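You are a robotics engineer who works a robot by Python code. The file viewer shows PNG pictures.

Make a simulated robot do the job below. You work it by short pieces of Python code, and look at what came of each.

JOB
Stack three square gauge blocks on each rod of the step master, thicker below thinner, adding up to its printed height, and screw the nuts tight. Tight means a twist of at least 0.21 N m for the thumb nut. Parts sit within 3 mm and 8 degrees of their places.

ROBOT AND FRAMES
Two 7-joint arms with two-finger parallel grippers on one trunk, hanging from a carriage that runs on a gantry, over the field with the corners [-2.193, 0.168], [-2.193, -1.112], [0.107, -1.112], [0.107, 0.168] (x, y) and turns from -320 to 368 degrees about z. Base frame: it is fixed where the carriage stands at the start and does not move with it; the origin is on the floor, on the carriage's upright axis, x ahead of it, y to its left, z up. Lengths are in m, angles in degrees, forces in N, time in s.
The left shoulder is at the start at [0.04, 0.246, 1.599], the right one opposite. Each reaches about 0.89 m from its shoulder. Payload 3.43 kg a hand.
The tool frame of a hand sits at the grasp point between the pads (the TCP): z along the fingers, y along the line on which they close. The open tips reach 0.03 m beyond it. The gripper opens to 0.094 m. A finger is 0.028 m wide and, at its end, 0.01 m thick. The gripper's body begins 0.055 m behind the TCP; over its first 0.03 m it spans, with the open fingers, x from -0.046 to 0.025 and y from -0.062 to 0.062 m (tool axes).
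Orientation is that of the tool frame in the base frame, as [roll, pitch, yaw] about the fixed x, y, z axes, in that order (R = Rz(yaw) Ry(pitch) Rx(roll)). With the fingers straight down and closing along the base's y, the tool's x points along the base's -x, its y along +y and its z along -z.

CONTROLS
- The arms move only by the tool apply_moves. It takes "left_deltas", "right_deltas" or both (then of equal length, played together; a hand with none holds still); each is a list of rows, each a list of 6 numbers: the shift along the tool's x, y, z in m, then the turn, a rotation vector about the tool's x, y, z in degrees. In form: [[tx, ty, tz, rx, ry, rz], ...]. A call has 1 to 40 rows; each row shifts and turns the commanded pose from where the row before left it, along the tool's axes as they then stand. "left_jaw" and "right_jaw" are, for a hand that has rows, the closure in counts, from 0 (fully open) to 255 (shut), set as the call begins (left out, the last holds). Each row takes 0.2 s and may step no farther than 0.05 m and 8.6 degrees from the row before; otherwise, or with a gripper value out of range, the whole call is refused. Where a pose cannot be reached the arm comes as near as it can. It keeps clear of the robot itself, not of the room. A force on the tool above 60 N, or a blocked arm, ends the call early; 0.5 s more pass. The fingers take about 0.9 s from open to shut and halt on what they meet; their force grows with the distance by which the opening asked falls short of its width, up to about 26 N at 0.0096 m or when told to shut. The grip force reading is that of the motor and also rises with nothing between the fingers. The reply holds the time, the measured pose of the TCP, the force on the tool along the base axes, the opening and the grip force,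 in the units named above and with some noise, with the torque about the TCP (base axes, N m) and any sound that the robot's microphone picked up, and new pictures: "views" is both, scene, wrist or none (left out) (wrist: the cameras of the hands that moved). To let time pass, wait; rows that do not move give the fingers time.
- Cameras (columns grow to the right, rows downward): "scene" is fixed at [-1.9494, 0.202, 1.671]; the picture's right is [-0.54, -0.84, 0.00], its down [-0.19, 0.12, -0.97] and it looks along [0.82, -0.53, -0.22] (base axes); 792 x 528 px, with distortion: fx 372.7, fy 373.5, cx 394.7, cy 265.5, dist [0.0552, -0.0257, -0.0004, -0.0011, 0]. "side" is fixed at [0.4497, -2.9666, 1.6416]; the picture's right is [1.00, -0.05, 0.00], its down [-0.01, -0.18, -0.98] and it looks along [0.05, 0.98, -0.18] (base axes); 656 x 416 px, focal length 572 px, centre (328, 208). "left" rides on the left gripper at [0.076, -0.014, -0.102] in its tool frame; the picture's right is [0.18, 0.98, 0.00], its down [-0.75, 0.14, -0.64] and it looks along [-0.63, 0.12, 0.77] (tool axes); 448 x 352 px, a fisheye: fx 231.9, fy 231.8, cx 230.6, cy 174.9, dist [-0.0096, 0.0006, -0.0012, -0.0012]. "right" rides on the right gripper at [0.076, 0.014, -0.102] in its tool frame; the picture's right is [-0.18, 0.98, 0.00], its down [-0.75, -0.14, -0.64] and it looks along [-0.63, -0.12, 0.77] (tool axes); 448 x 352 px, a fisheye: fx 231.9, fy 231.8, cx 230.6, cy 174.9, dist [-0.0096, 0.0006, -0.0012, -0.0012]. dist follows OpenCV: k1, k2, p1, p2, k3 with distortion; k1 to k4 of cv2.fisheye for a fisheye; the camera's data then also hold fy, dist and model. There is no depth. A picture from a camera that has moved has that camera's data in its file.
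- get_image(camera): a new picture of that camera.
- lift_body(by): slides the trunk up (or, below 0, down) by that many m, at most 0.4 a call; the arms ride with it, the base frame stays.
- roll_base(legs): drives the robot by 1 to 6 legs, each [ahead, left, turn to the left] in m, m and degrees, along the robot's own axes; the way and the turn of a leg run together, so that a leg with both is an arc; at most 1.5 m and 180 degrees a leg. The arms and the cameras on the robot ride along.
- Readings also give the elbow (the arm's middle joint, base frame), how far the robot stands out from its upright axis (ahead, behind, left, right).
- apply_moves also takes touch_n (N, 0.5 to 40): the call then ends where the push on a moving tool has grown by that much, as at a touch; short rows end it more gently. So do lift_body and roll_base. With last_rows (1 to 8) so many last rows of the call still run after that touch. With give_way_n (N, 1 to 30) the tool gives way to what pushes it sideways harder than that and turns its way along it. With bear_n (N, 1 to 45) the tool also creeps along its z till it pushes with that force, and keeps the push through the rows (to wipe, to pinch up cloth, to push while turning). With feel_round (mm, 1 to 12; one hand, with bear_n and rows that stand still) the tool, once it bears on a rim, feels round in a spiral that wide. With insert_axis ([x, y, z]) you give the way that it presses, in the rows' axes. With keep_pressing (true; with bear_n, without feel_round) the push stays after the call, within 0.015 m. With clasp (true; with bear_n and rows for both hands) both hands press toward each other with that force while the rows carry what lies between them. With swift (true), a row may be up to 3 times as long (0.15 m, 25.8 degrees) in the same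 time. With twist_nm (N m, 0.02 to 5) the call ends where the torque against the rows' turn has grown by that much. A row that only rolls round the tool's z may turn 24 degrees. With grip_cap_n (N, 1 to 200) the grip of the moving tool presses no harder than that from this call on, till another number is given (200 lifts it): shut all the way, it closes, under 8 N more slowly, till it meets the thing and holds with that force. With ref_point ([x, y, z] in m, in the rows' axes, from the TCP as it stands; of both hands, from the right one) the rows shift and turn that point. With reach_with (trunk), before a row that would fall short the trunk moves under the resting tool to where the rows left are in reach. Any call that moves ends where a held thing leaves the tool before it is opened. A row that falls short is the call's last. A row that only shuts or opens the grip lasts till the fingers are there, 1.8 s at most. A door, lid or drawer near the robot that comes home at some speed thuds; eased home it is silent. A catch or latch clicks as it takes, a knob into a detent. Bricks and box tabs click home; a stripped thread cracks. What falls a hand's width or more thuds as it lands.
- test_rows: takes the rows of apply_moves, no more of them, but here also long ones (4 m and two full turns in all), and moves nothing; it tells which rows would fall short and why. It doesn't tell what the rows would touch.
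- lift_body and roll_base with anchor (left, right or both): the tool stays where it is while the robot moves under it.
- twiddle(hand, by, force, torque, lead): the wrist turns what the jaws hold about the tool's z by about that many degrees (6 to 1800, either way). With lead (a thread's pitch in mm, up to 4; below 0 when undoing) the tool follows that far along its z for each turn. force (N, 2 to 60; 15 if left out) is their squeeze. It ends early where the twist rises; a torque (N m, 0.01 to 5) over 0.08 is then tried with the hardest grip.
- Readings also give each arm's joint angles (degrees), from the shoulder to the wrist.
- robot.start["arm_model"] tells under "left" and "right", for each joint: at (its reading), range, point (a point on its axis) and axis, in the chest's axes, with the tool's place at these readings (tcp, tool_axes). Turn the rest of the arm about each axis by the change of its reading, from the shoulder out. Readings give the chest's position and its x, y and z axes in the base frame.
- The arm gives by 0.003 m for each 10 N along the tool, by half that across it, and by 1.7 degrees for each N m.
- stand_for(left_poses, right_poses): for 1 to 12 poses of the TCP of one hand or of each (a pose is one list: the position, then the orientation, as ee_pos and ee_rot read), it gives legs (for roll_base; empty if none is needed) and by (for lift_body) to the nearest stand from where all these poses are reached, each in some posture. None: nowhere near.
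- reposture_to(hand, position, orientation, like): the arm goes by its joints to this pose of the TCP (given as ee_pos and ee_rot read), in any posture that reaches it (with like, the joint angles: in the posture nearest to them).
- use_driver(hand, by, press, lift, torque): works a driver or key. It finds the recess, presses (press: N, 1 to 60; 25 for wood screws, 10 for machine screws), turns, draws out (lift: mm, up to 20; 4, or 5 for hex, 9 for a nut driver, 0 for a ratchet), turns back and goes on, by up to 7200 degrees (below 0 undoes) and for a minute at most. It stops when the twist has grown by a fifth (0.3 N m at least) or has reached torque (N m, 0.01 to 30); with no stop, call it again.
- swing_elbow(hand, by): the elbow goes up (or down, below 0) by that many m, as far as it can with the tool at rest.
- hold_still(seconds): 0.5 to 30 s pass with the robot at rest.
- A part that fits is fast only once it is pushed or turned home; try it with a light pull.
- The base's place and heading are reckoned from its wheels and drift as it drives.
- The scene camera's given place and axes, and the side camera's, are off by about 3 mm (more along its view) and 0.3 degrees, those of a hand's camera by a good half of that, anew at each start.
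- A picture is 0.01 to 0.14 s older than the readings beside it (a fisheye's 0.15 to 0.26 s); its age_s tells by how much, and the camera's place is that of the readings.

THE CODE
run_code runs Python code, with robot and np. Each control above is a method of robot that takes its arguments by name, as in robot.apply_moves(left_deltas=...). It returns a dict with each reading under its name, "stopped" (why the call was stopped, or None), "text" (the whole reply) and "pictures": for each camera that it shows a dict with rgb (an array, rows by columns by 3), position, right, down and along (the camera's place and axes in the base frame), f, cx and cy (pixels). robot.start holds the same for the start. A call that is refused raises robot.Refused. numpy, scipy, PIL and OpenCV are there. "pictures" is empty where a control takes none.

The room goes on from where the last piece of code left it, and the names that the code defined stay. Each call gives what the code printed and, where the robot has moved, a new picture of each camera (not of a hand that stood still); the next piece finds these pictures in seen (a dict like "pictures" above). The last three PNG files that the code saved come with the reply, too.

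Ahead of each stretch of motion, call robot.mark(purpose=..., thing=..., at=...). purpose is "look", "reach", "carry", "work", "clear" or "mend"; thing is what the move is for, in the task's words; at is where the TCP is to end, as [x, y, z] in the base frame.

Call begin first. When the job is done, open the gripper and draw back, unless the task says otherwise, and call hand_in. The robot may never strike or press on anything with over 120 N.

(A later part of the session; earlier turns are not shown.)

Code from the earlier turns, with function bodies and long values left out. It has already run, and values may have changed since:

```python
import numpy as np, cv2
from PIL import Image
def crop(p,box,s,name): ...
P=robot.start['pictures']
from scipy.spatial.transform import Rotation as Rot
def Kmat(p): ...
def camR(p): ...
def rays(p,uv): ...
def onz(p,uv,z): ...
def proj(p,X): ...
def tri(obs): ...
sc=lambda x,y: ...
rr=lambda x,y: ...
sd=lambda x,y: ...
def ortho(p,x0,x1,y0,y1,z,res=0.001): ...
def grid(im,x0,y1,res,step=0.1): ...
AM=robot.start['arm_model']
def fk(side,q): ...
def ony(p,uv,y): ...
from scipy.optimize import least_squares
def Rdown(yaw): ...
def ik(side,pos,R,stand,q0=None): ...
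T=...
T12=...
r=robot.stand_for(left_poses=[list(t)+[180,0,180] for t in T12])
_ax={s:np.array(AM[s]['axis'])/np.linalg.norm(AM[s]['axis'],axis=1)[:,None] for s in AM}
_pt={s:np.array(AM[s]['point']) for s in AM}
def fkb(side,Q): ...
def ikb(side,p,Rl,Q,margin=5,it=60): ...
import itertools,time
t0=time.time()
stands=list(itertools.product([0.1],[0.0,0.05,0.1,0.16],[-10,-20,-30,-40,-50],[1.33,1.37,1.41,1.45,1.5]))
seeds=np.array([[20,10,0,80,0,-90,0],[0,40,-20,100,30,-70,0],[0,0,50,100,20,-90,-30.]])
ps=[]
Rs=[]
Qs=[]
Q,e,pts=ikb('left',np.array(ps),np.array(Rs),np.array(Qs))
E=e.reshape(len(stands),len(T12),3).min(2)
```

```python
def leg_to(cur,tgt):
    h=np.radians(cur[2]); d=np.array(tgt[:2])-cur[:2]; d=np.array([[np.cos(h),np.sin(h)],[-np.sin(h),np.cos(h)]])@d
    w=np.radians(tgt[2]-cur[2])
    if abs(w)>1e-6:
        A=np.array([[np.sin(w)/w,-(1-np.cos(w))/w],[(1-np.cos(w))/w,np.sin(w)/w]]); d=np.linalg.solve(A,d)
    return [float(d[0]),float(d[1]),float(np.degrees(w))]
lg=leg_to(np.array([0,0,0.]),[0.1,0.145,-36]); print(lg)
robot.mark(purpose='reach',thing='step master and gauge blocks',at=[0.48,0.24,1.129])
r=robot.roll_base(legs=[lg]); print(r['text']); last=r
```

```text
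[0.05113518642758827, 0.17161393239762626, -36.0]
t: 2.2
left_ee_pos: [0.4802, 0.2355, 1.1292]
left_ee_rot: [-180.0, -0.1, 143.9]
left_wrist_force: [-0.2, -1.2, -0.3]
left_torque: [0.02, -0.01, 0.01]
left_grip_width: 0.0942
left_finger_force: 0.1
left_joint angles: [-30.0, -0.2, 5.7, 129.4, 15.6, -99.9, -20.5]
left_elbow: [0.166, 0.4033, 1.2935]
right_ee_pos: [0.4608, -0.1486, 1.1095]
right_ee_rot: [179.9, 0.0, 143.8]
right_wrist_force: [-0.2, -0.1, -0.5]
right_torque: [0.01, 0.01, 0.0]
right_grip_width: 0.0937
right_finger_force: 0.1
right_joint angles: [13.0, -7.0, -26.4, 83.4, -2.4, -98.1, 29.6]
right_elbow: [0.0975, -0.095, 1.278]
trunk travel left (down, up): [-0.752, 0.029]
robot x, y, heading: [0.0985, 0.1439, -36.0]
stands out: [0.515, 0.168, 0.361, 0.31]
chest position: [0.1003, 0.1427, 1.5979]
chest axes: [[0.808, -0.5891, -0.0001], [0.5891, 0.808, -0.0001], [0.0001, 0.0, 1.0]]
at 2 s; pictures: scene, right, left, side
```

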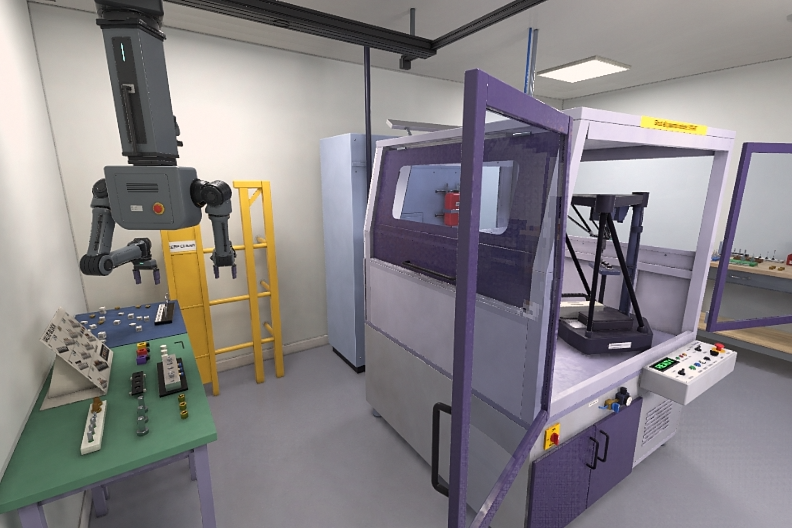

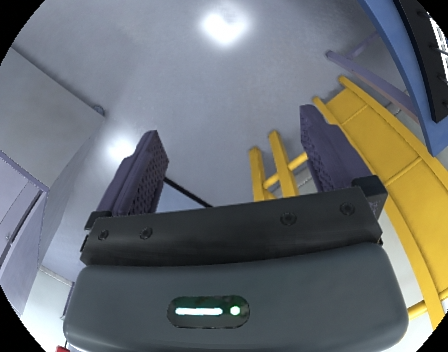

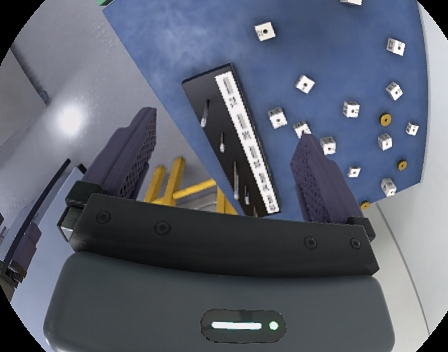

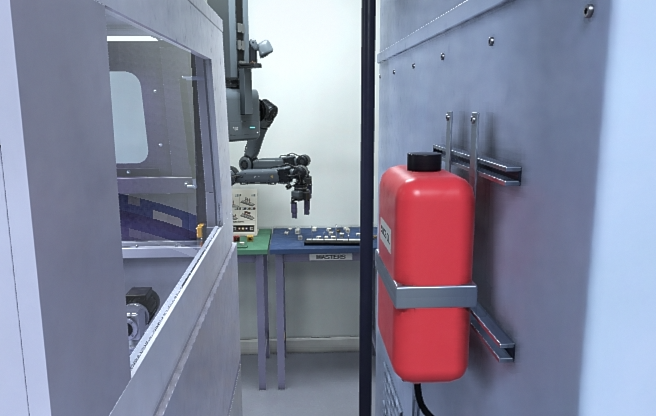

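```python
g=robot.get_image(camera='left'); print(g.keys()); print(g['text'])
VIEWS={}
def snap(name=None,n=6,cam='left'):
    ps=[robot.get_image(camera=cam)['pictures'][cam] for i in range(n)]
    p=dict(ps[-1]); p['rgb']=np.mean([q['rgb'].astype(float) for q in ps],0).round().astype(np.uint8)
    p['sd']=np.std([q['position'] for q in ps],0)
    for k in ('position','right','down','along'): p[k]=np.mean([q[k] for q in ps],0)
    if name: VIEWS[name]=p
    return p
p=snap('v0'); print(p['sd'],p['position'])
crop(p,(170,0,448,230),5,'a.png')
Image.fromarray(grid(ortho(p,0.3,1.0,0.08,0.65,0.87,0.0005),0.3,0.65,0.0005)).save('b.png')
```

```text
dict_keys(['stopped', 'text', 'taken', 'pictures'])
taken
[0. 0. 0.] [0.4097 0.2681 1.2313]
at 2 s; pictures: a.png, b.png
```

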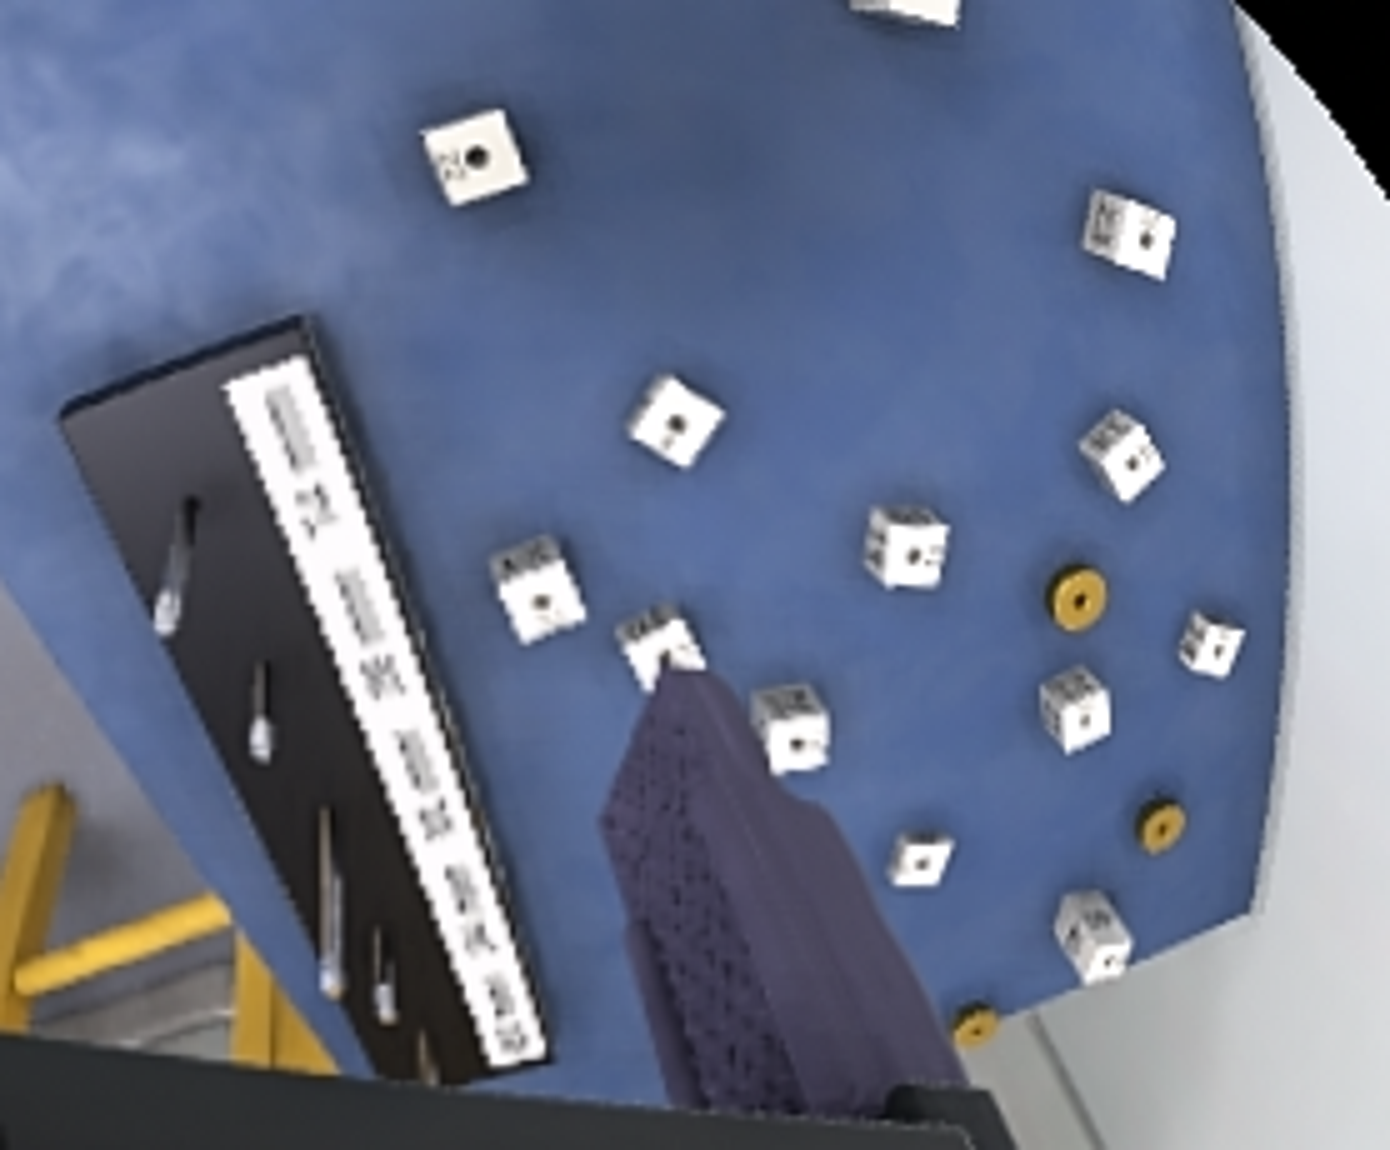

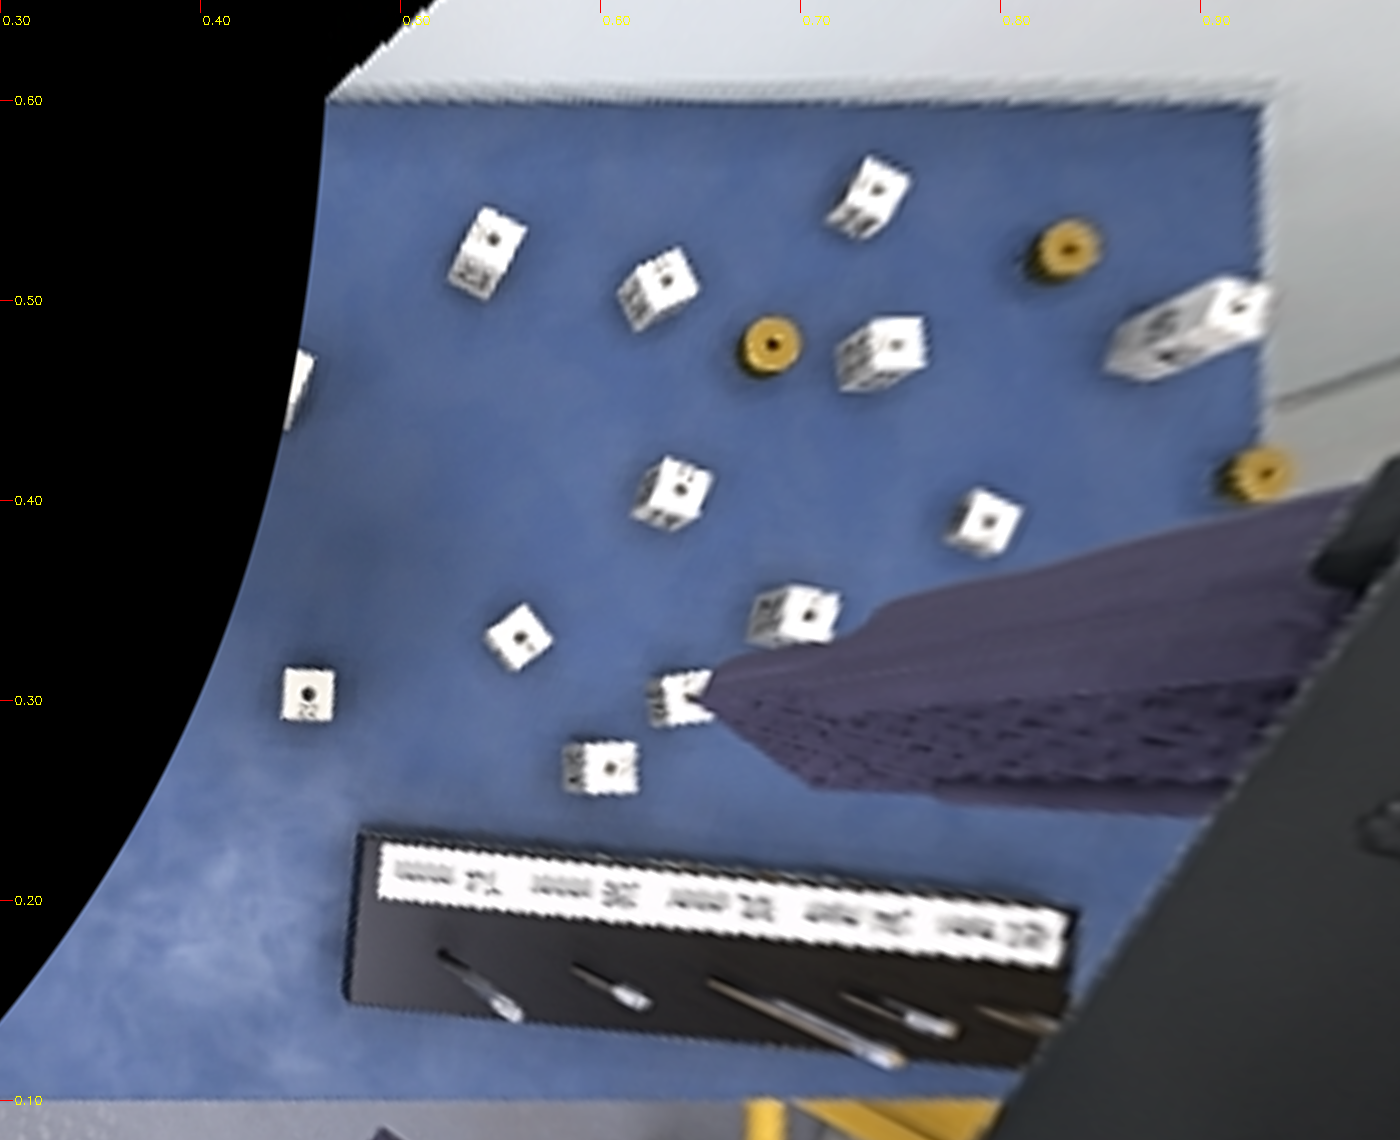

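```python
robot.mark(purpose='reach',thing='step master and gauge blocks',at=[0.48,0.236,0.995])
r=robot.lift_body(by=-0.134); print(r['text']); last=r
def snap(name=None,n=1,cam='left'):
    p=dict(robot.get_image(camera=cam)['pictures'][cam])
    if name: VIEWS[name]=p
    return p
p=snap('v1'); p2=snap(); print(np.abs(p['rgb'].astype(int)-p2['rgb']).mean(), p['age_s'])
crop(p,(150,0,448,240),5,'a.png')
Image.fromarray(cv2.rotate(ortho(p,0.44,0.9,0.1,0.36,0.87,0.0003),cv2.ROTATE_180)).save('b.png')
```

```text
t: 4.4
left_ee_pos: [0.48, 0.2352, 0.9948]
left_ee_rot: [-180.0, -0.1, 143.9]
left_wrist_force: [0.0, 0.6, 0.5]
left_torque: [0.0, 0.01, 0.0]
left_grip_width: 0.0942
left_finger_force: 0.1
left_joint angles: [-30.0, -0.2, 5.7, 129.4, 15.6, -99.9, -20.4]
left_elbow: [0.1634, 0.4071, 1.1564]
right_ee_pos: [0.4609, -0.1486, 0.9751]
right_ee_rot: [179.9, 0.0, 143.8]
right_wrist_force: [-0.9, -1.0, 1.1]
right_torque: [-0.02, 0.0, 0.01]
right_grip_width: 0.0937
right_finger_force: 0.1
right_joint angles: [13.0, -7.0, -26.4, 83.4, -2.3, -98.1, 29.5]
right_elbow: [0.1001, -0.0953, 1.1453]
trunk travel left (down, up): [-0.618, 0.163]
robot x, y, heading: [0.0987, 0.1441, -36.0]
stands out: [0.516, 0.168, 0.361, 0.31]
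chest position: [0.1004, 0.1427, 1.4655]
chest axes: [[0.8078, -0.5895, 0.0], [0.5895, 0.8078, 0.0], [0.0, 0.0, 1.0]]
3.0364900399080086 0.164
at 4 s; pictures: scene, right, left, side, a.png, b.png
```

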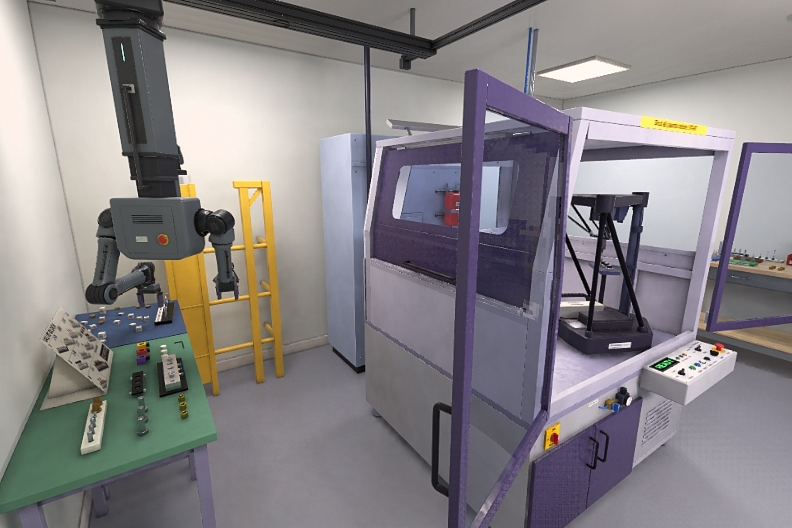

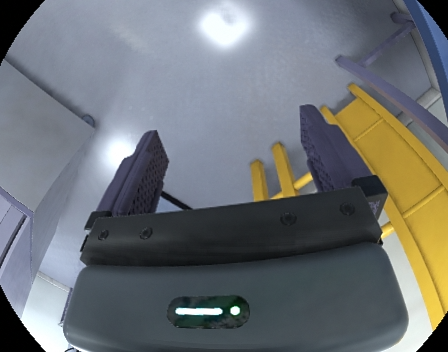

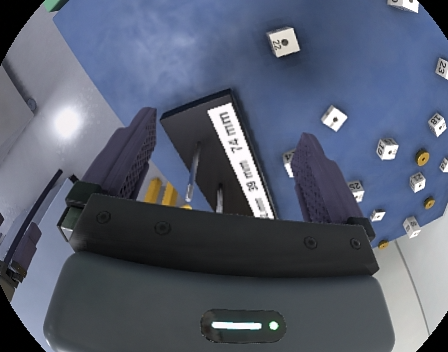

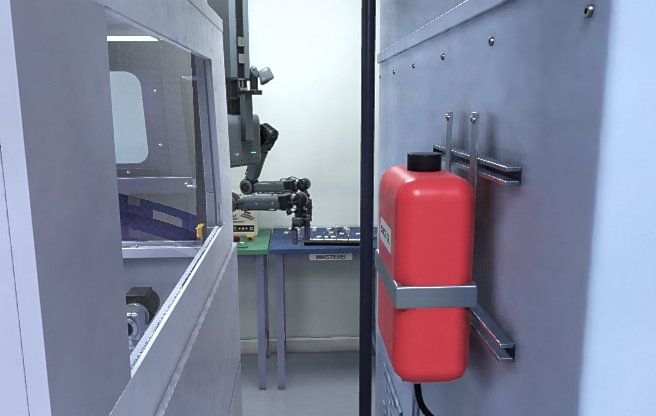

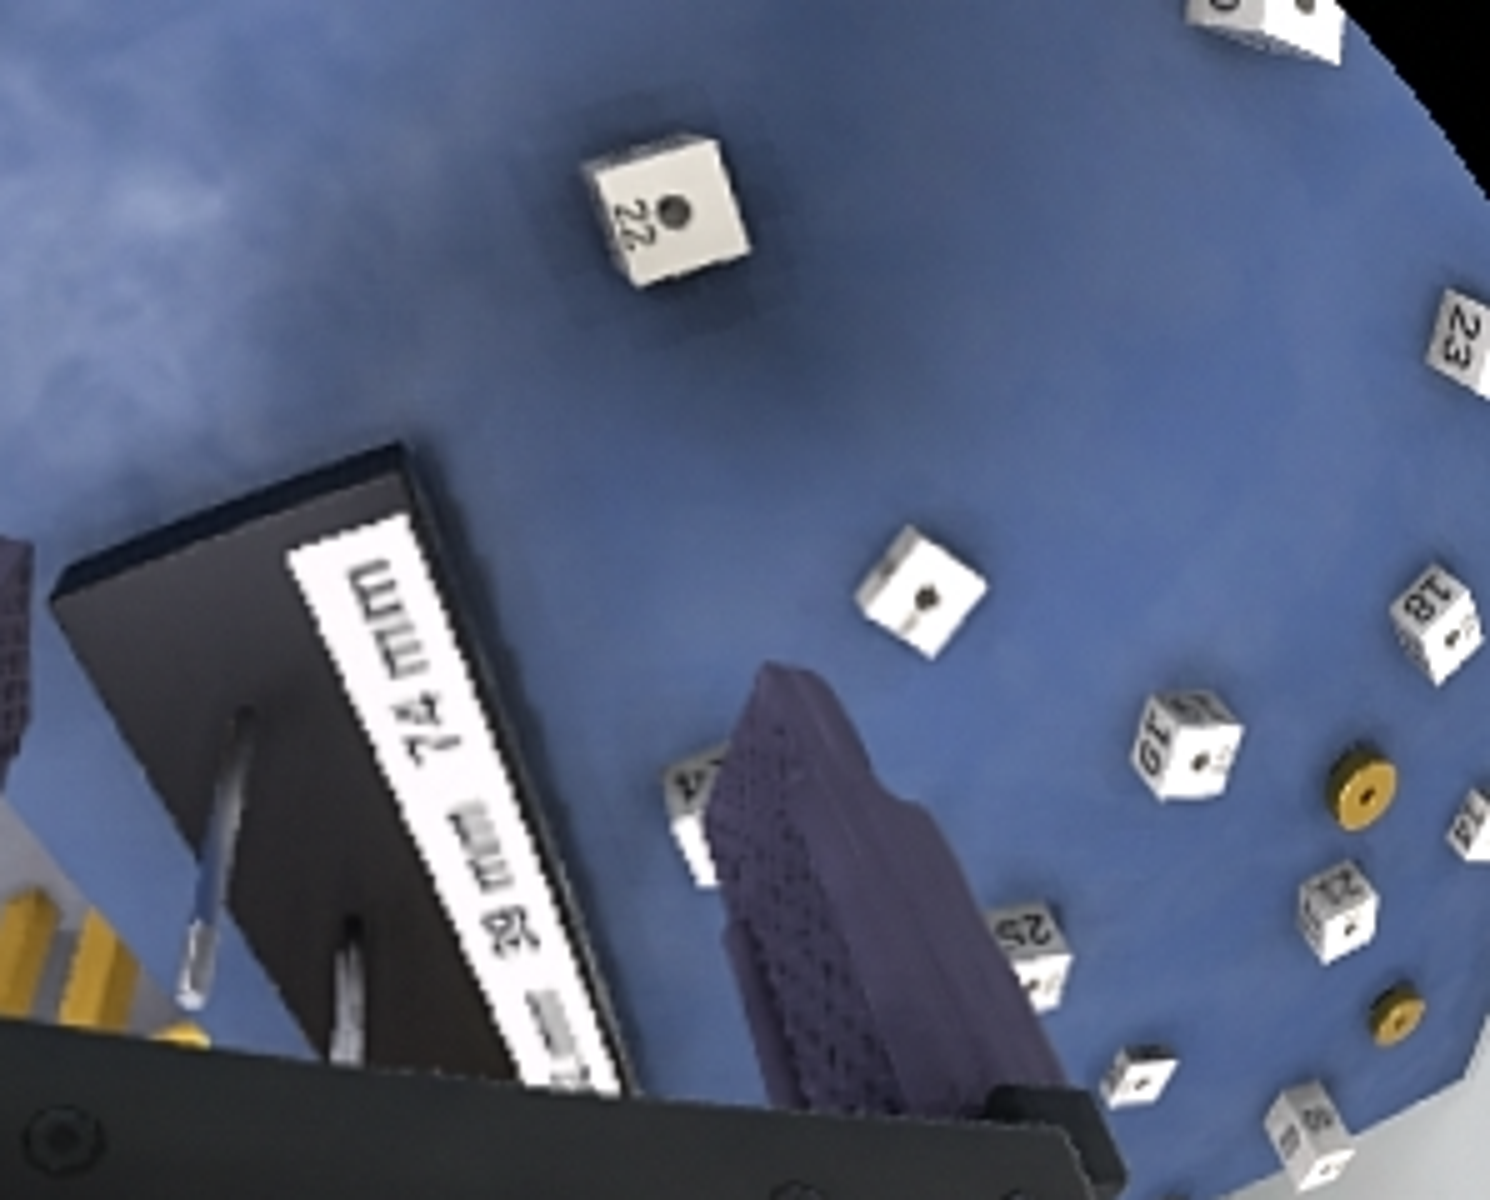

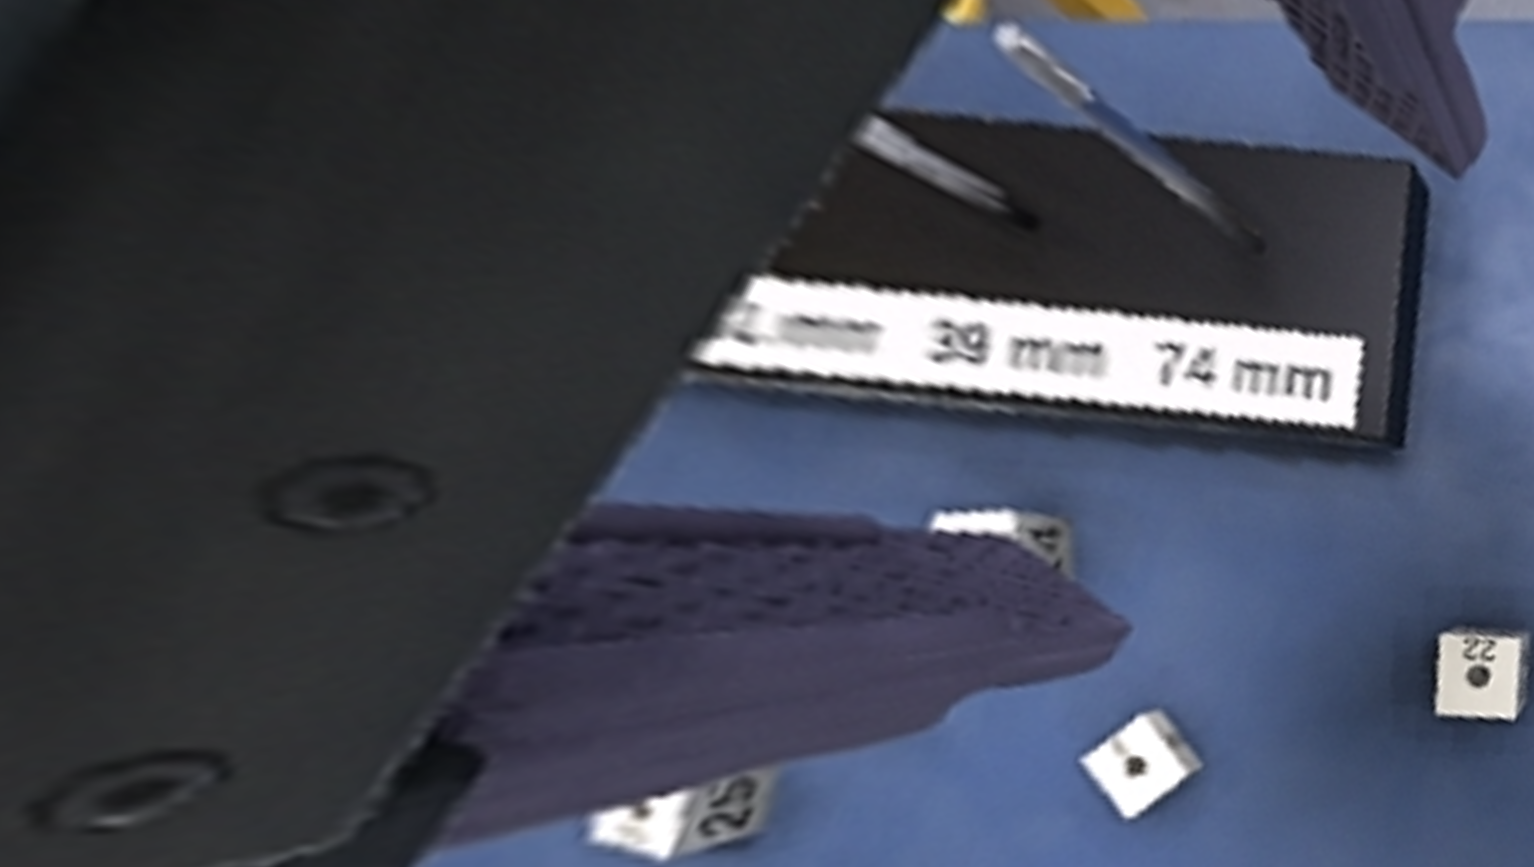

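```python
def c5(x0,y0,s): return lambda x,y:(x0+(x+.5)/s-.5,y0+(y+.5)/s-.5)
a0=c5(170,0,5); a1=c5(150,0,5); V=VIEWS
print('E hole',tri([(V['v0'],a0(476,157)),(V['v1'],a1(674,212))]))
print('J hole',tri([(V['v0'],a0(913,555)),(V['v1'],a1(1200,762))]))
print('F hole',tri([(V['v0'],a0(677,424)),(V['v1'],a1(927,597))]))
print('O hole',tri([(V['v0'],a0(1108,962)),(V['v1'],a1(1326,1168))]))
print('nut',tri([(V['v0'],a0(1080,600)),(V['v1'],a1(1367,795))]))
print('label',tri([(V['v0'],a0(303,357)),(V['v1'],a1(407,514))]),tri([(V['v0'],a0(222,385)),(V['v1'],a1(286,551))]))
print('rod1 tip',tri([(V['v0'],a0(165,630)),(V['v1'],a1(190,1000))]))
for b,t in (((193,500),(165,630)),((263,663),(261,755)),((328,808),(335,992)),((380,930),(387,1018))):
    B=onz(V['v0'],[a0(*b)],0.866)[0]; d=rays(V['v0'],[a0(*t)])[0]; o=V['v0']['position']
    s=np.dot(B[:2]-o[:2],d[:2])/np.dot(d[:2],d[:2]); print(B,o+s*d)
from scipy.spatial.transform import Slerp
from scipy.interpolate import CubicSpline, PchipInterpolator
def pose_of(r,h='left'): return np.array(r[h+'_ee_pos'],float),Rot.from_euler('xyz',r[h+'_ee_rot'],degrees=True).as_matrix()
def Rt(yaw,tilt=0): return Rdown(yaw)@Rot.from_euler('y',-tilt,degrees=True).as_matrix()
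def rows_from(poses):
    rows=[]
    for (p0,R0),(p1,R1) in zip(poses[:-1],poses[1:]):
        rows.append([float(v) for v in np.r_[R0.T@(p1-p0),Rot.from_matrix(R0.T@R1).as_rotvec(degrees=True)]])
    return rows
print(Rt(0,20)[:,2])
```

```text
E hole (array([0.4517, 0.3002, 0.8919]), [array([-0.3,  0.4]), array([ 0.5, -0.7])])
J hole (array([0.6386, 0.4037, 0.8723]), [array([-0.2,  0.2]), array([ 0.3, -0.3])])
F hole (array([0.5627, 0.3322, 0.8642]), [array([-0.2,  0.2]), array([ 0.2, -0.2])])
O hole (array([0.8956, 0.4852, 0.8871]), [array([-0.2,  0.1]), array([ 0.2, -0.1])])
nut (array([0.6915, 0.4813, 0.8634]), [array([-0.2,  0.3]), array([ 0.3, -0.4])])
label (array([0.4887, 0.2306, 0.8845]), [array([ 0.6, -0. ]), array([-0.9,  0. ])]) (array([0.4883, 0.203 , 0.8755]), [array([0.6, 0.1]), array([-0.9, -0.2])])
rod1 tip (array([0.5211, 0.1748, 0.9627]), [array([0.4, 0.1]), array([-0.6, -0.1])])
[0.5214 0.1733 0.866 ] [0.5217 0.1737 0.9605]
[0.5883 0.1659 0.866 ] [0.5889 0.1669 0.9255]
[0.6575 0.1595 0.866 ] [0.6578 0.1602 0.9666]
[0.7259 0.1523 0.866 ] [0.726  0.1527 0.9176]
[ 0.342   0.     -0.9397]
at 4 s; pictures: none, as the robot has not moved
```

```python
p=VIEWS['v1']; pos,R=pose_of(last)
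CT=R.T@(p['position']-pos); CR=R.T@camR(p); print(CT,CR)
def vcam(pos,R):
    q=dict(VIEWS['v1']); q['position']=np.array(pos)+R@CT; M=R@CR; q['right'],q['down'],q['along']=M.T; return q
mask=np.zeros((352,448),np.uint8)
for poly in ([(143,105),(158,106),(156,150),(138,200),(68,200),(100,150)],[(300,130),(315,135),(340,160),(365,215),(376,230),(300,222),(290,165)],[(60,195),(200,208),(376,228),(400,352),(40,352)]):
    cv2.fillPoly(mask,[np.array(poly)],1)
yy,xx=np.mgrid[:352,:448]; mask[np.hypot(xx-230,yy-175)>245]=1
dist=cv2.distanceTransform(np.pad(1-mask,1),cv2.DIST_L2,3)[1:-1,1:-1]
PT=dict(L3=(0.68,0.197,0.866),L4=(0.75,0.19,0.866),L5=(0.815,0.183,0.866),A=(0.37,0.45,0.86),B=(0.39,0.56,0.86),C=(0.44,0.455,0.87),D=(0.545,0.525,0.87),F=(0.562,0.332,0.855),G=(0.60,0.265,0.87),H=(0.645,0.30,0.865),I=(0.70,0.34,0.87),K=(0.635,0.51,0.865),L=(0.745,0.475,0.87),M=(0.745,0.56,0.86),N=(0.81,0.39,0.86),O=(0.885,0.48,0.88),n4=(0.87,0.27,0.86),n5=(0.89,0.31,0.86),r3=(0.658,0.16,0.966),r4=(0.726,0.153,0.92),r5=(0.795,0.146,0.955))
def vis(pos,R):
    q=vcam(pos,R); out={}
    for k,X in PT.items():
        u,v=proj(q,X)[0]
        if 0<=u<448 and 0<=v<352 and dist[int(v),int(u)]>7: out[k]=round(float(np.linalg.norm(np.array(X)-q['position'])),2)
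    return out
for c in [((0.70,0.23,1.01),-25,0),((0.71,0.24,1.01),-25,15),((0.72,0.25,1.0),-30,10),((0.72,0.24,1.01),-10,15),((0.70,0.26,1.0),-35,10),((0.66,0.29,0.99),-35,10),((0.78,0.44,0.97),30,10),((0.45,0.45,0.98),100,10)]:
    print(c,vis(c[0],Rt(c[1],c[2])))
```

```text
[ 0.0749 -0.0139 -0.1016] [[ 0.182  -0.7523 -0.6332]
 [ 0.9833  0.1391  0.1173]
 [-0.0002 -0.644   0.765 ]]
((0.7, 0.23, 1.01), -25, 0) {'L3': 0.26, 'L4': 0.28, 'L5': 0.32, 'H': 0.25, 'I': 0.27, 'L': 0.35, 'N': 0.34, 'O': 0.42, 'n4': 0.35, 'r3': 0.17}
((0.71, 0.24, 1.01), -25, 15) {'L3': 0.24, 'L4': 0.27, 'L5': 0.31, 'I': 0.25, 'L': 0.33, 'N': 0.32, 'O': 0.4, 'n4': 0.34, 'r3': 0.17, 'r5': 0.26}
((0.72, 0.25, 1.0), -30, 10) {'L3': 0.24, 'L4': 0.27, 'L5': 0.3, 'I': 0.23, 'L': 0.31, 'N': 0.31, 'O': 0.38, 'n4': 0.33, 'r3': 0.17}
((0.72, 0.24, 1.01), -10, 15) {'L3': 0.24, 'L4': 0.26, 'L5': 0.3, 'I': 0.25, 'L': 0.34, 'N': 0.33, 'O': 0.41, 'n4': 0.34, 'n5': 0.36, 'r3': 0.15, 'r4': 0.22}
((0.7, 0.26, 1.0), -35, 10) {'L3': 0.25, 'L4': 0.28, 'L5': 0.32, 'I': 0.24, 'L': 0.31, 'N': 0.31, 'O': 0.38, 'r3': 0.19}
((0.66, 0.29, 0.99), -35, 10) {'L3': 0.27, 'L4': 0.31, 'L5': 0.35, 'G': 0.22, 'H': 0.22, 'I': 0.24, 'L': 0.3, 'N': 0.32, 'O': 0.39, 'n4': 0.37}
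((0.78, 0.44, 0.97), 30, 10) {'K': 0.24, 'L': 0.21, 'M': 0.27, 'N': 0.22, 'O': 0.27, 'n4': 0.28, 'n5': 0.28}
((0.45, 0.45, 0.98), 100, 10) {'A': 0.25, 'B': 0.3, 'C': 0.22, 'K': 0.29, 'M': 0.39}
at 4 s; pictures: none, as the robot has not moved
```

```python
def yt_of(R):
    yaw=np.degrees(np.arctan2(R[1,1],R[0,1]))-90; return (yaw+180)%360-180
def plan(wps,start=None,vmax=0.04,wmax=7.5,acc=0.016,blend=0.03):
    """wps: list of (pos,R). Polyline with rounded corners, eased speed."""
    if start is None: start=CMD
    W=[start]+[(np.array(p,float),R) for p,R in wps]
    L=[max(np.linalg.norm(b[0]-a[0]),np.degrees(Rot.from_matrix(a[1].T@b[1]).magnitude())/wmax*vmax,1e-5) for a,b in zip(W[:-1],W[1:])]
    S=np.r_[0,np.cumsum(L)]; Pp=np.array([w[0] for w in W]); sl=Slerp(S,Rot.from_matrix([w[1] for w in W]))
    def lin(s): return np.array([np.interp(s,S,Pp[:,k]) for k in range(3)])
    def at(s):
        for i in range(1,len(S)-1):
            b=min(blend,0.5*L[i-1],0.5*L[i])
            if abs(s-S[i])<b:
                t=(s-S[i]+b)/(2*b); return (1-t)**2*lin(S[i]-b)+2*t*(1-t)*Pp[i]+t*t*lin(S[i]+b)
        return lin(s)
    n=1
    while True:
        v=np.array([min(vmax,acc*(i+.6),acc*(n-i-.6)) for i in range(n)])
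        if v.sum()>=S[-1]: break
        n+=1
    ss=np.minimum(np.cumsum(v)*S[-1]/v.sum(),S[-1])
    return [start]+[(at(s),sl(s).as_matrix()) for s in ss]
CMD=pose_of(last); CMD=(CMD[0],Rdown(yt_of(CMD[1])))
LOG=[]
def brief(r):
    return 't %.1f pos %s rot %s F %s T %s w %.4f g %.1f q %s elbow %s chest %.3f stop %s'%(r['t'],r['left_ee_pos'],r['left_ee_rot'],r['left_wrist_force'],r['left_torque'],r['left_grip_width'],r['left_finger_force'],np.round(r['left_joint angles']).astype(int),np.round(r['left_elbow'],2),r['chest position'][2],r['stopped'])
def test(poses):
    return robot.test_rows(left_deltas=rows_from(poses))['text']
def run(poses,hold=0,**kw):
    global CMD,last
    rows=rows_from(poses)+[[0.]*6]*hold
    r=robot.apply_moves(left_deltas=rows,**kw); last=r
    pm,Rm=pose_of(r)
    if r['stopped'] is None: CMD=poses[-1]
    else: CMD=(pm,poses[-1][1])
    LOG.append((poses[-1],r)); print(brief(r),'err',np.round((pm-poses[-1][0])*1000,1))
    extra=[l for l in r['text'].split('\n') if not l.startswith(('t:','left_','right_','trunk travel','robot x','stands out','chest '))]
    if extra: print('  ',extra)
    return r
tgt=((0.745,0.25,1.005),Rt(-22,3)); print(vis(*tgt))
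ps=plan([((0.58,0.28,1.012),Rt(-30,1)),tgt]); tr=robot.test_rows(left_deltas=rows_from(ps)); print(len(ps),tr)
```

```text
{'L3': 0.25, 'L4': 0.26, 'L5': 0.29, 'I': 0.25, 'L': 0.32, 'N': 0.31, 'O': 0.38, 'n4': 0.32, 'r3': 0.17, 'r4': 0.22}
11 {'stopped': None, 'text': "left hand would fall short: row 2, 3, 4, 5, 6, 7, 8, 9, 10 (row 2: the arm would meet the robot's body; short by 0.023 m and 1.0 degrees; another posture of the arm reaches the last pose; with reach_with the robot looks for a place from which the rows are in reach)", 'left hand would fall short': "row 2, 3, 4, 5, 6, 7, 8, 9, 10 (row 2: the arm would meet the robot's body; short by 0.023 m and 1.0 degrees; another posture of the arm reaches the last pose; with reach_with the robot looks for a place from which the rows are in reach)", 'pictures': {}}
at 4 s; pictures: scene, side
```

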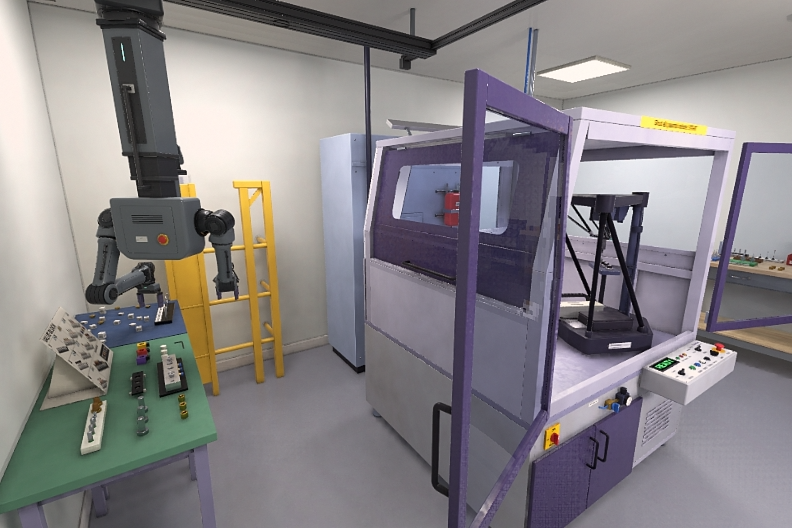

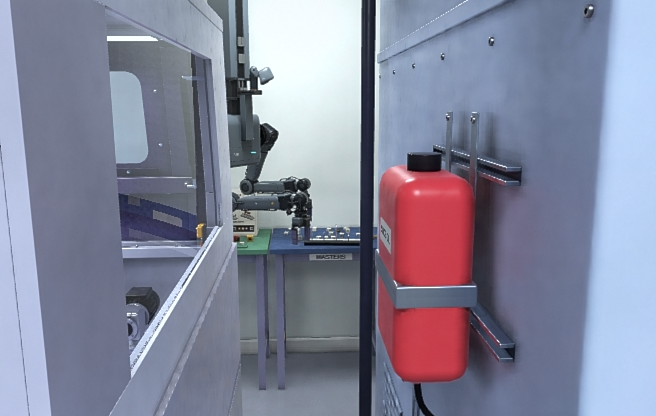

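```python
for name,w in dict(direct=[tgt],fwd=[((0.56,0.2,1.03),Rt(-36)),tgt],fwd2=[((0.55,0.235,1.005),Rt(-36)),tgt],left=[((0.5,0.30,1.0),Rt(-36))],up=[((0.48,0.235,1.03),Rt(-36))],down=[((0.48,0.235,0.95),Rt(-36))],f=[((0.56,0.18,0.995),Rt(-36))],yaw=[((0.48,0.235,0.995),Rt(0))]).items():
    ps=plan(w); print(name,len(ps),test(ps))
```

```text
direct 11 left hand would fall short: row 2, 3, 4, 5, 6, 7, 8, 9, 10 (row 2: the arm would meet the robot's body; short by 0.022 m and 1.0 degrees; another posture of the arm reaches the last pose; with reach_with the robot looks for a place from which the rows are in reach)
fwd 11 left hand would fall short: row 1, 2, 3, 4, 5, 6, 7, 8, 9, 10 (row 1: the arm would meet the robot's body; short by 0.006 m and 0.0 degrees; another posture of the arm reaches the last pose; with reach_with the robot looks for a place from which the rows are in reach)
fwd2 11 left hand would fall short: row 1, 2, 3, 4, 5, 6, 7, 8, 9, 10 (row 1: the arm would meet the robot's body; short by 0.004 m and 0.0 degrees; another posture of the arm reaches the last pose; with reach_with the robot looks for a place from which the rows are in reach)
left 6 every row is in reach
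up 4 left hand would fall short: row 1, 2, 3 (row 1: the arm would meet the robot's body; short by 0.007 m and 0.0 degrees; another posture of the arm reaches the last pose; with reach_with the robot looks for a place from which the rows are in reach)
down 5 every row is in reach
f 6 left hand would fall short: row 1, 2, 3, 4, 5 (row 1: the arm would meet the robot's body; short by 0.003 m and 0.0 degrees; another posture of the arm reaches the last pose; with reach_with the robot looks for a place from which the rows are in reach)
yaw 9 every row is in reach
at 4 s; pictures: scene, side
```

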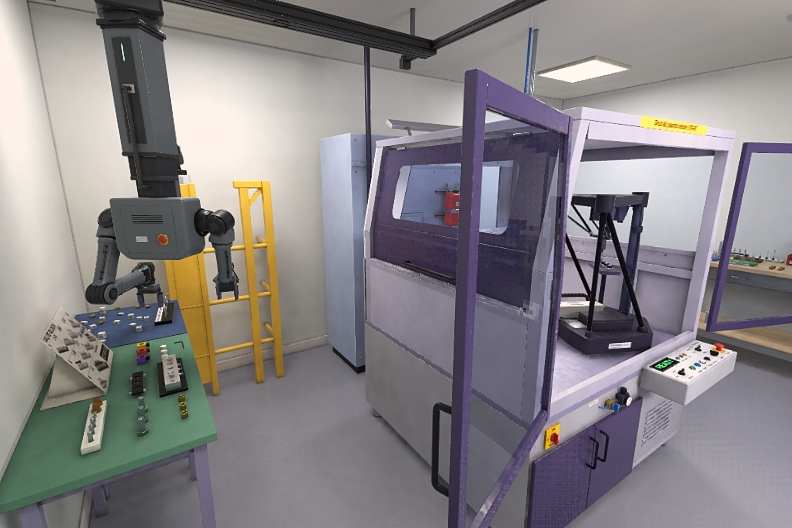

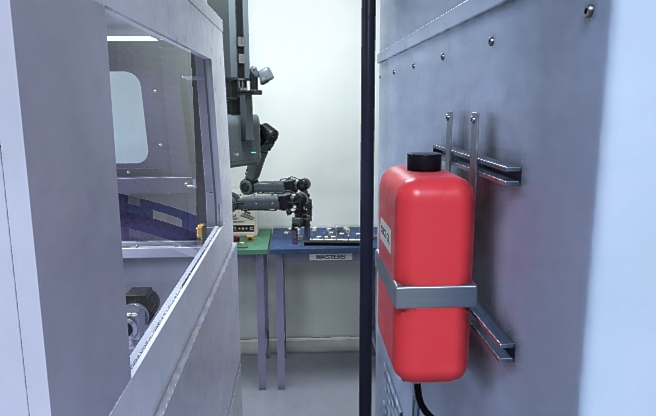

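```python
def tlong(wps,start=None):
    W=[start or CMD]+[(np.array(p,float),R) for p,R in wps]
    return robot.test_rows(left_deltas=rows_from(W))['text']
for c in [((0.47,0.42,0.98),90,0),((0.45,0.42,0.98),80,0),((0.49,0.42,0.98),100,5),((0.5,0.43,0.98),115,5),((0.44,0.43,0.98),70,0),((0.47,0.44,0.97),100,5)]:
    print(c,vis(c[0],Rt(c[1],c[2])))
    print('   ',tlong([((0.5,0.33,0.99),Rt(20)),(c[0],Rt(c[1],c[2]))]))
print('A',tlong([((0.5,0.33,0.99),Rt(20)),((0.47,0.42,0.98),Rt(60)),((0.37,0.45,0.96),Rt(30)),((0.37,0.45,0.885),Rt(30))]))
print('B',tlong([((0.5,0.33,0.99),Rt(20)),((0.47,0.42,0.98),Rt(60)),((0.39,0.56,0.96),Rt(45)),((0.39,0.56,0.885),Rt(45))]))
print('C',tlong([((0.5,0.33,0.99),Rt(20)),((0.47,0.42,0.98),Rt(60)),((0.44,0.455,0.96),Rt(45)),((0.44,0.455,0.89),Rt(45))]))
print('loop',tlong([((0.5,0.33,0.99),Rt(20)),((0.47,0.42,0.98),Rt(90)),((0.75,0.42,0.98),Rt(30)),tgt,((0.52,0.174,1.01),Rt(-6)),((0.52,0.174,0.9),Rt(-6))]))
```

```text
((0.47, 0.42, 0.98), 90, 0) {'B': 0.32, 'C': 0.24, 'K': 0.31, 'L': 0.36, 'M': 0.4}
    every row is in reach
((0.45, 0.42, 0.98), 80, 0) {'A': 0.26, 'B': 0.32, 'C': 0.24, 'F': 0.25, 'L': 0.39, 'M': 0.43}
    every row is in reach
((0.49, 0.42, 0.98), 100, 5) {'B': 0.33, 'C': 0.25, 'K': 0.29, 'L': 0.33, 'M': 0.38}
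    every row is in reach
((0.5, 0.43, 0.98), 115, 5) {'B': 0.33, 'C': 0.25, 'K': 0.27, 'M': 0.35}
    every row is in reach
((0.44, 0.43, 0.98), 70, 0) {'A': 0.25, 'B': 0.3, 'C': 0.23, 'D': 0.3, 'F': 0.26, 'I': 0.35, 'L': 0.4}
    every row is in reach
((0.47, 0.44, 0.97), 100, 5) {'A': 0.26, 'B': 0.31, 'C': 0.22, 'K': 0.28, 'M': 0.38}
    every row is in reach
A left hand would fall short: row 3, 4 (row 3: the arm would meet the robot's body; short by 0.097 m and 27.0 degrees; another posture of the arm reaches the last pose; with reach_with the robot looks for a place from which the rows are in reach)
B left hand would fall short: row 3, 4 (row 3: the arm would meet the robot's body; short by 0.109 m and 11.0 degrees; another posture of the arm reaches the last pose; with reach_with the robot looks for a place from which the rows are in reach)
C left hand would fall short: row 3, 4 (row 3: the arm would meet the robot's body; short by 0.04 m and 12.0 degrees; another posture of the arm reaches the last pose; with reach_with the robot looks for a place from which the rows are in reach)
loop left hand would fall short: row 4, 5, 6 (row 4: the arm would meet the robot's body; short by 0.025 m and 7.0 degrees; another posture of the arm reaches the last pose; with reach_with the robot looks for a place from which the rows are in reach)
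at 4 s; pictures: scene, side
```

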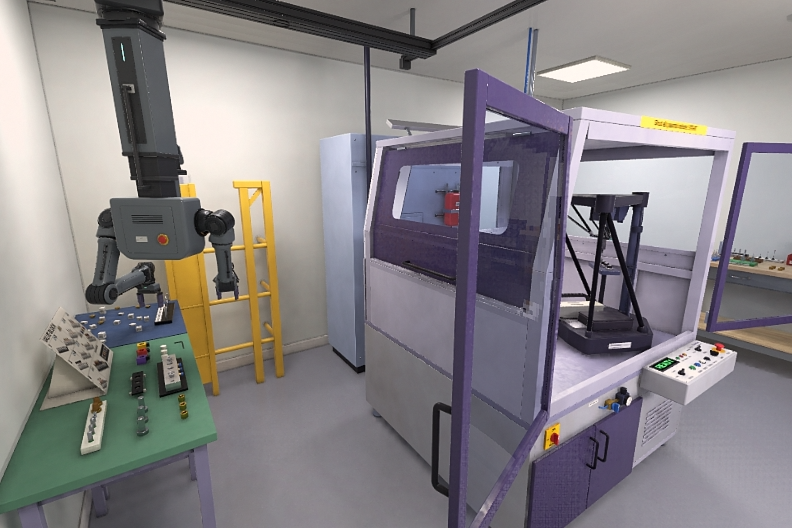

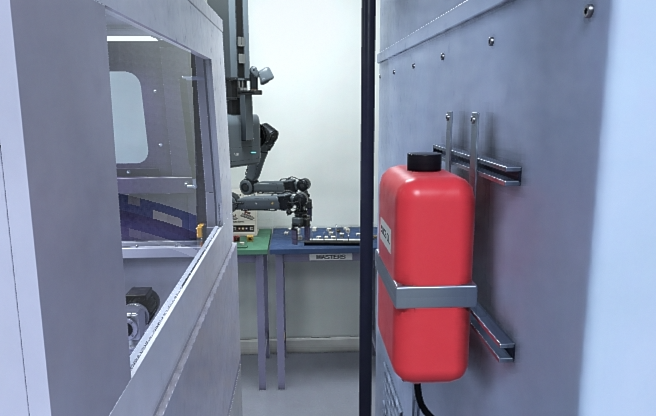

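```python
for c in [((0.74,0.235,1.0),80,0),((0.74,0.23,1.0),60,0),((0.75,0.225,1.0),50,0),((0.73,0.225,1.0),70,5)]:
    print(c,vis(c[0],Rt(c[1],c[2])))
tgt=((0.745,0.23,1.0),Rt(65,0))
for w in ([((0.51,0.28,0.995),Rt(10)),tgt],[((0.50,0.27,0.99),Rt(25)),tgt],[((0.55,0.27,0.985),Rt(15)),tgt]):
    ps=plan(w); print(len(ps),test(ps))
print(vis(*tgt))
```

```text
((0.74, 0.235, 1.0), 80, 0) {'L3': 0.25, 'L4': 0.24, 'L5': 0.25, 'A': 0.53, 'C': 0.48, 'F': 0.35, 'G': 0.29, 'I': 0.3, 'N': 0.34, 'r3': 0.16}
((0.74, 0.23, 1.0), 60, 0) {'L3': 0.24, 'L4': 0.24, 'L5': 0.26, 'B': 0.57, 'C': 0.47, 'D': 0.47, 'F': 0.34, 'G': 0.28, 'H': 0.28, 'N': 0.35, 'r4': 0.18, 'r5': 0.17}
((0.75, 0.225, 1.0), 50, 0) {'L3': 0.24, 'L4': 0.24, 'L5': 0.26, 'D': 0.46, 'F': 0.34, 'G': 0.28, 'H': 0.28, 'N': 0.35, 'n4': 0.31, 'n5': 0.34, 'r4': 0.18, 'r5': 0.17}
((0.73, 0.225, 1.0), 70, 5) {'L3': 0.24, 'L4': 0.24, 'L5': 0.25, 'A': 0.52, 'B': 0.58, 'C': 0.47, 'F': 0.34, 'G': 0.28, 'H': 0.29, 'I': 0.3, 'N': 0.35, 'r3': 0.14, 'r4': 0.18, 'r5': 0.16}
17 every row is in reach
18 every row is in reach
17 every row is in reach
{'L3': 0.24, 'L4': 0.24, 'L5': 0.25, 'B': 0.58, 'C': 0.47, 'F': 0.34, 'G': 0.29, 'H': 0.29, 'N': 0.35, 'r4': 0.18, 'r5': 0.16}
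at 4 s; pictures: scene, side
```

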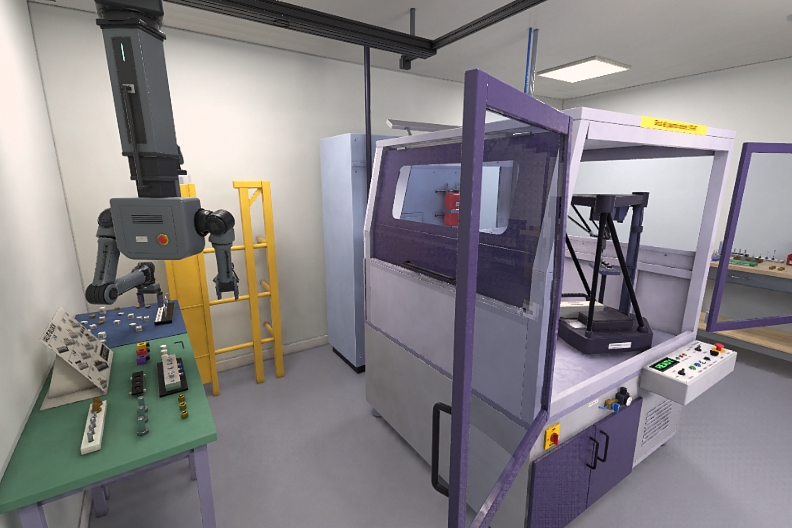

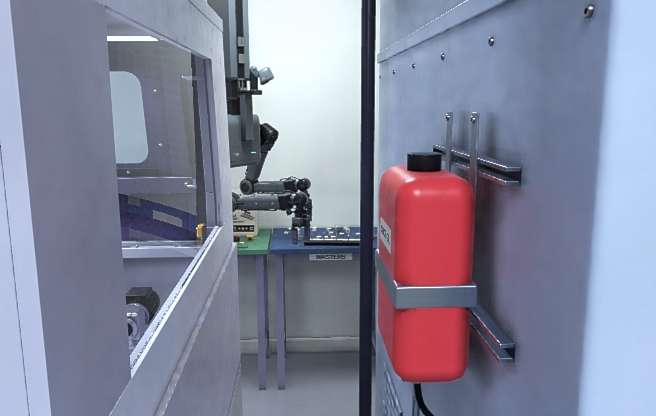

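```python
tgt=((0.735,0.222,1.0),Rt(68,4)); ps=plan([((0.54,0.275,0.99),Rt(14)),tgt]); t=test(ps); print(t)
if t.startswith('every'):
    robot.mark(purpose='look',thing='printed heights of the step master',at=list(tgt[0]))
    run(ps)
    def snap(name=None,n=5,cam='left'):
        ps=[robot.get_image(camera=cam)['pictures'][cam] for i in range(n+1)][1:]
        p=dict(ps[-1]); p['rgb']=np.mean([q['rgb'].astype(float) for q in ps],0).round().astype(np.uint8)
        p['ee']=pose_of(last); p['cmd']=CMD; p['q']=last['left_joint angles']
        if name: VIEWS[name]=p
        return p
    p=snap('v2'); crop(p,(40,0,400,230),4,'a.png')
    Image.fromarray(cv2.rotate(ortho(p,0.5,0.92,0.1,0.42,0.866,0.0003),cv2.ROTATE_180)).save('b.png')
```

```text
every row is in reach
t 8.3 pos [0.7355, 0.2217, 1.0016] rot [179.9, 4.0, -112.1] F [-0.4, 0.3, 0.1] T [0.0, -0.03, 0.02] w 0.0942 g 0.0 q [  12   15    5   86   42 -104   55] elbow [0.41 0.33 1.15] chest 1.465 stop None err [ 0.5 -0.3  1.6]
   ["left joints allow a turn about the tool's z of: [70.0, -140.0]"]
at 8 s; pictures: scene, left, side, a.png, b.png
```

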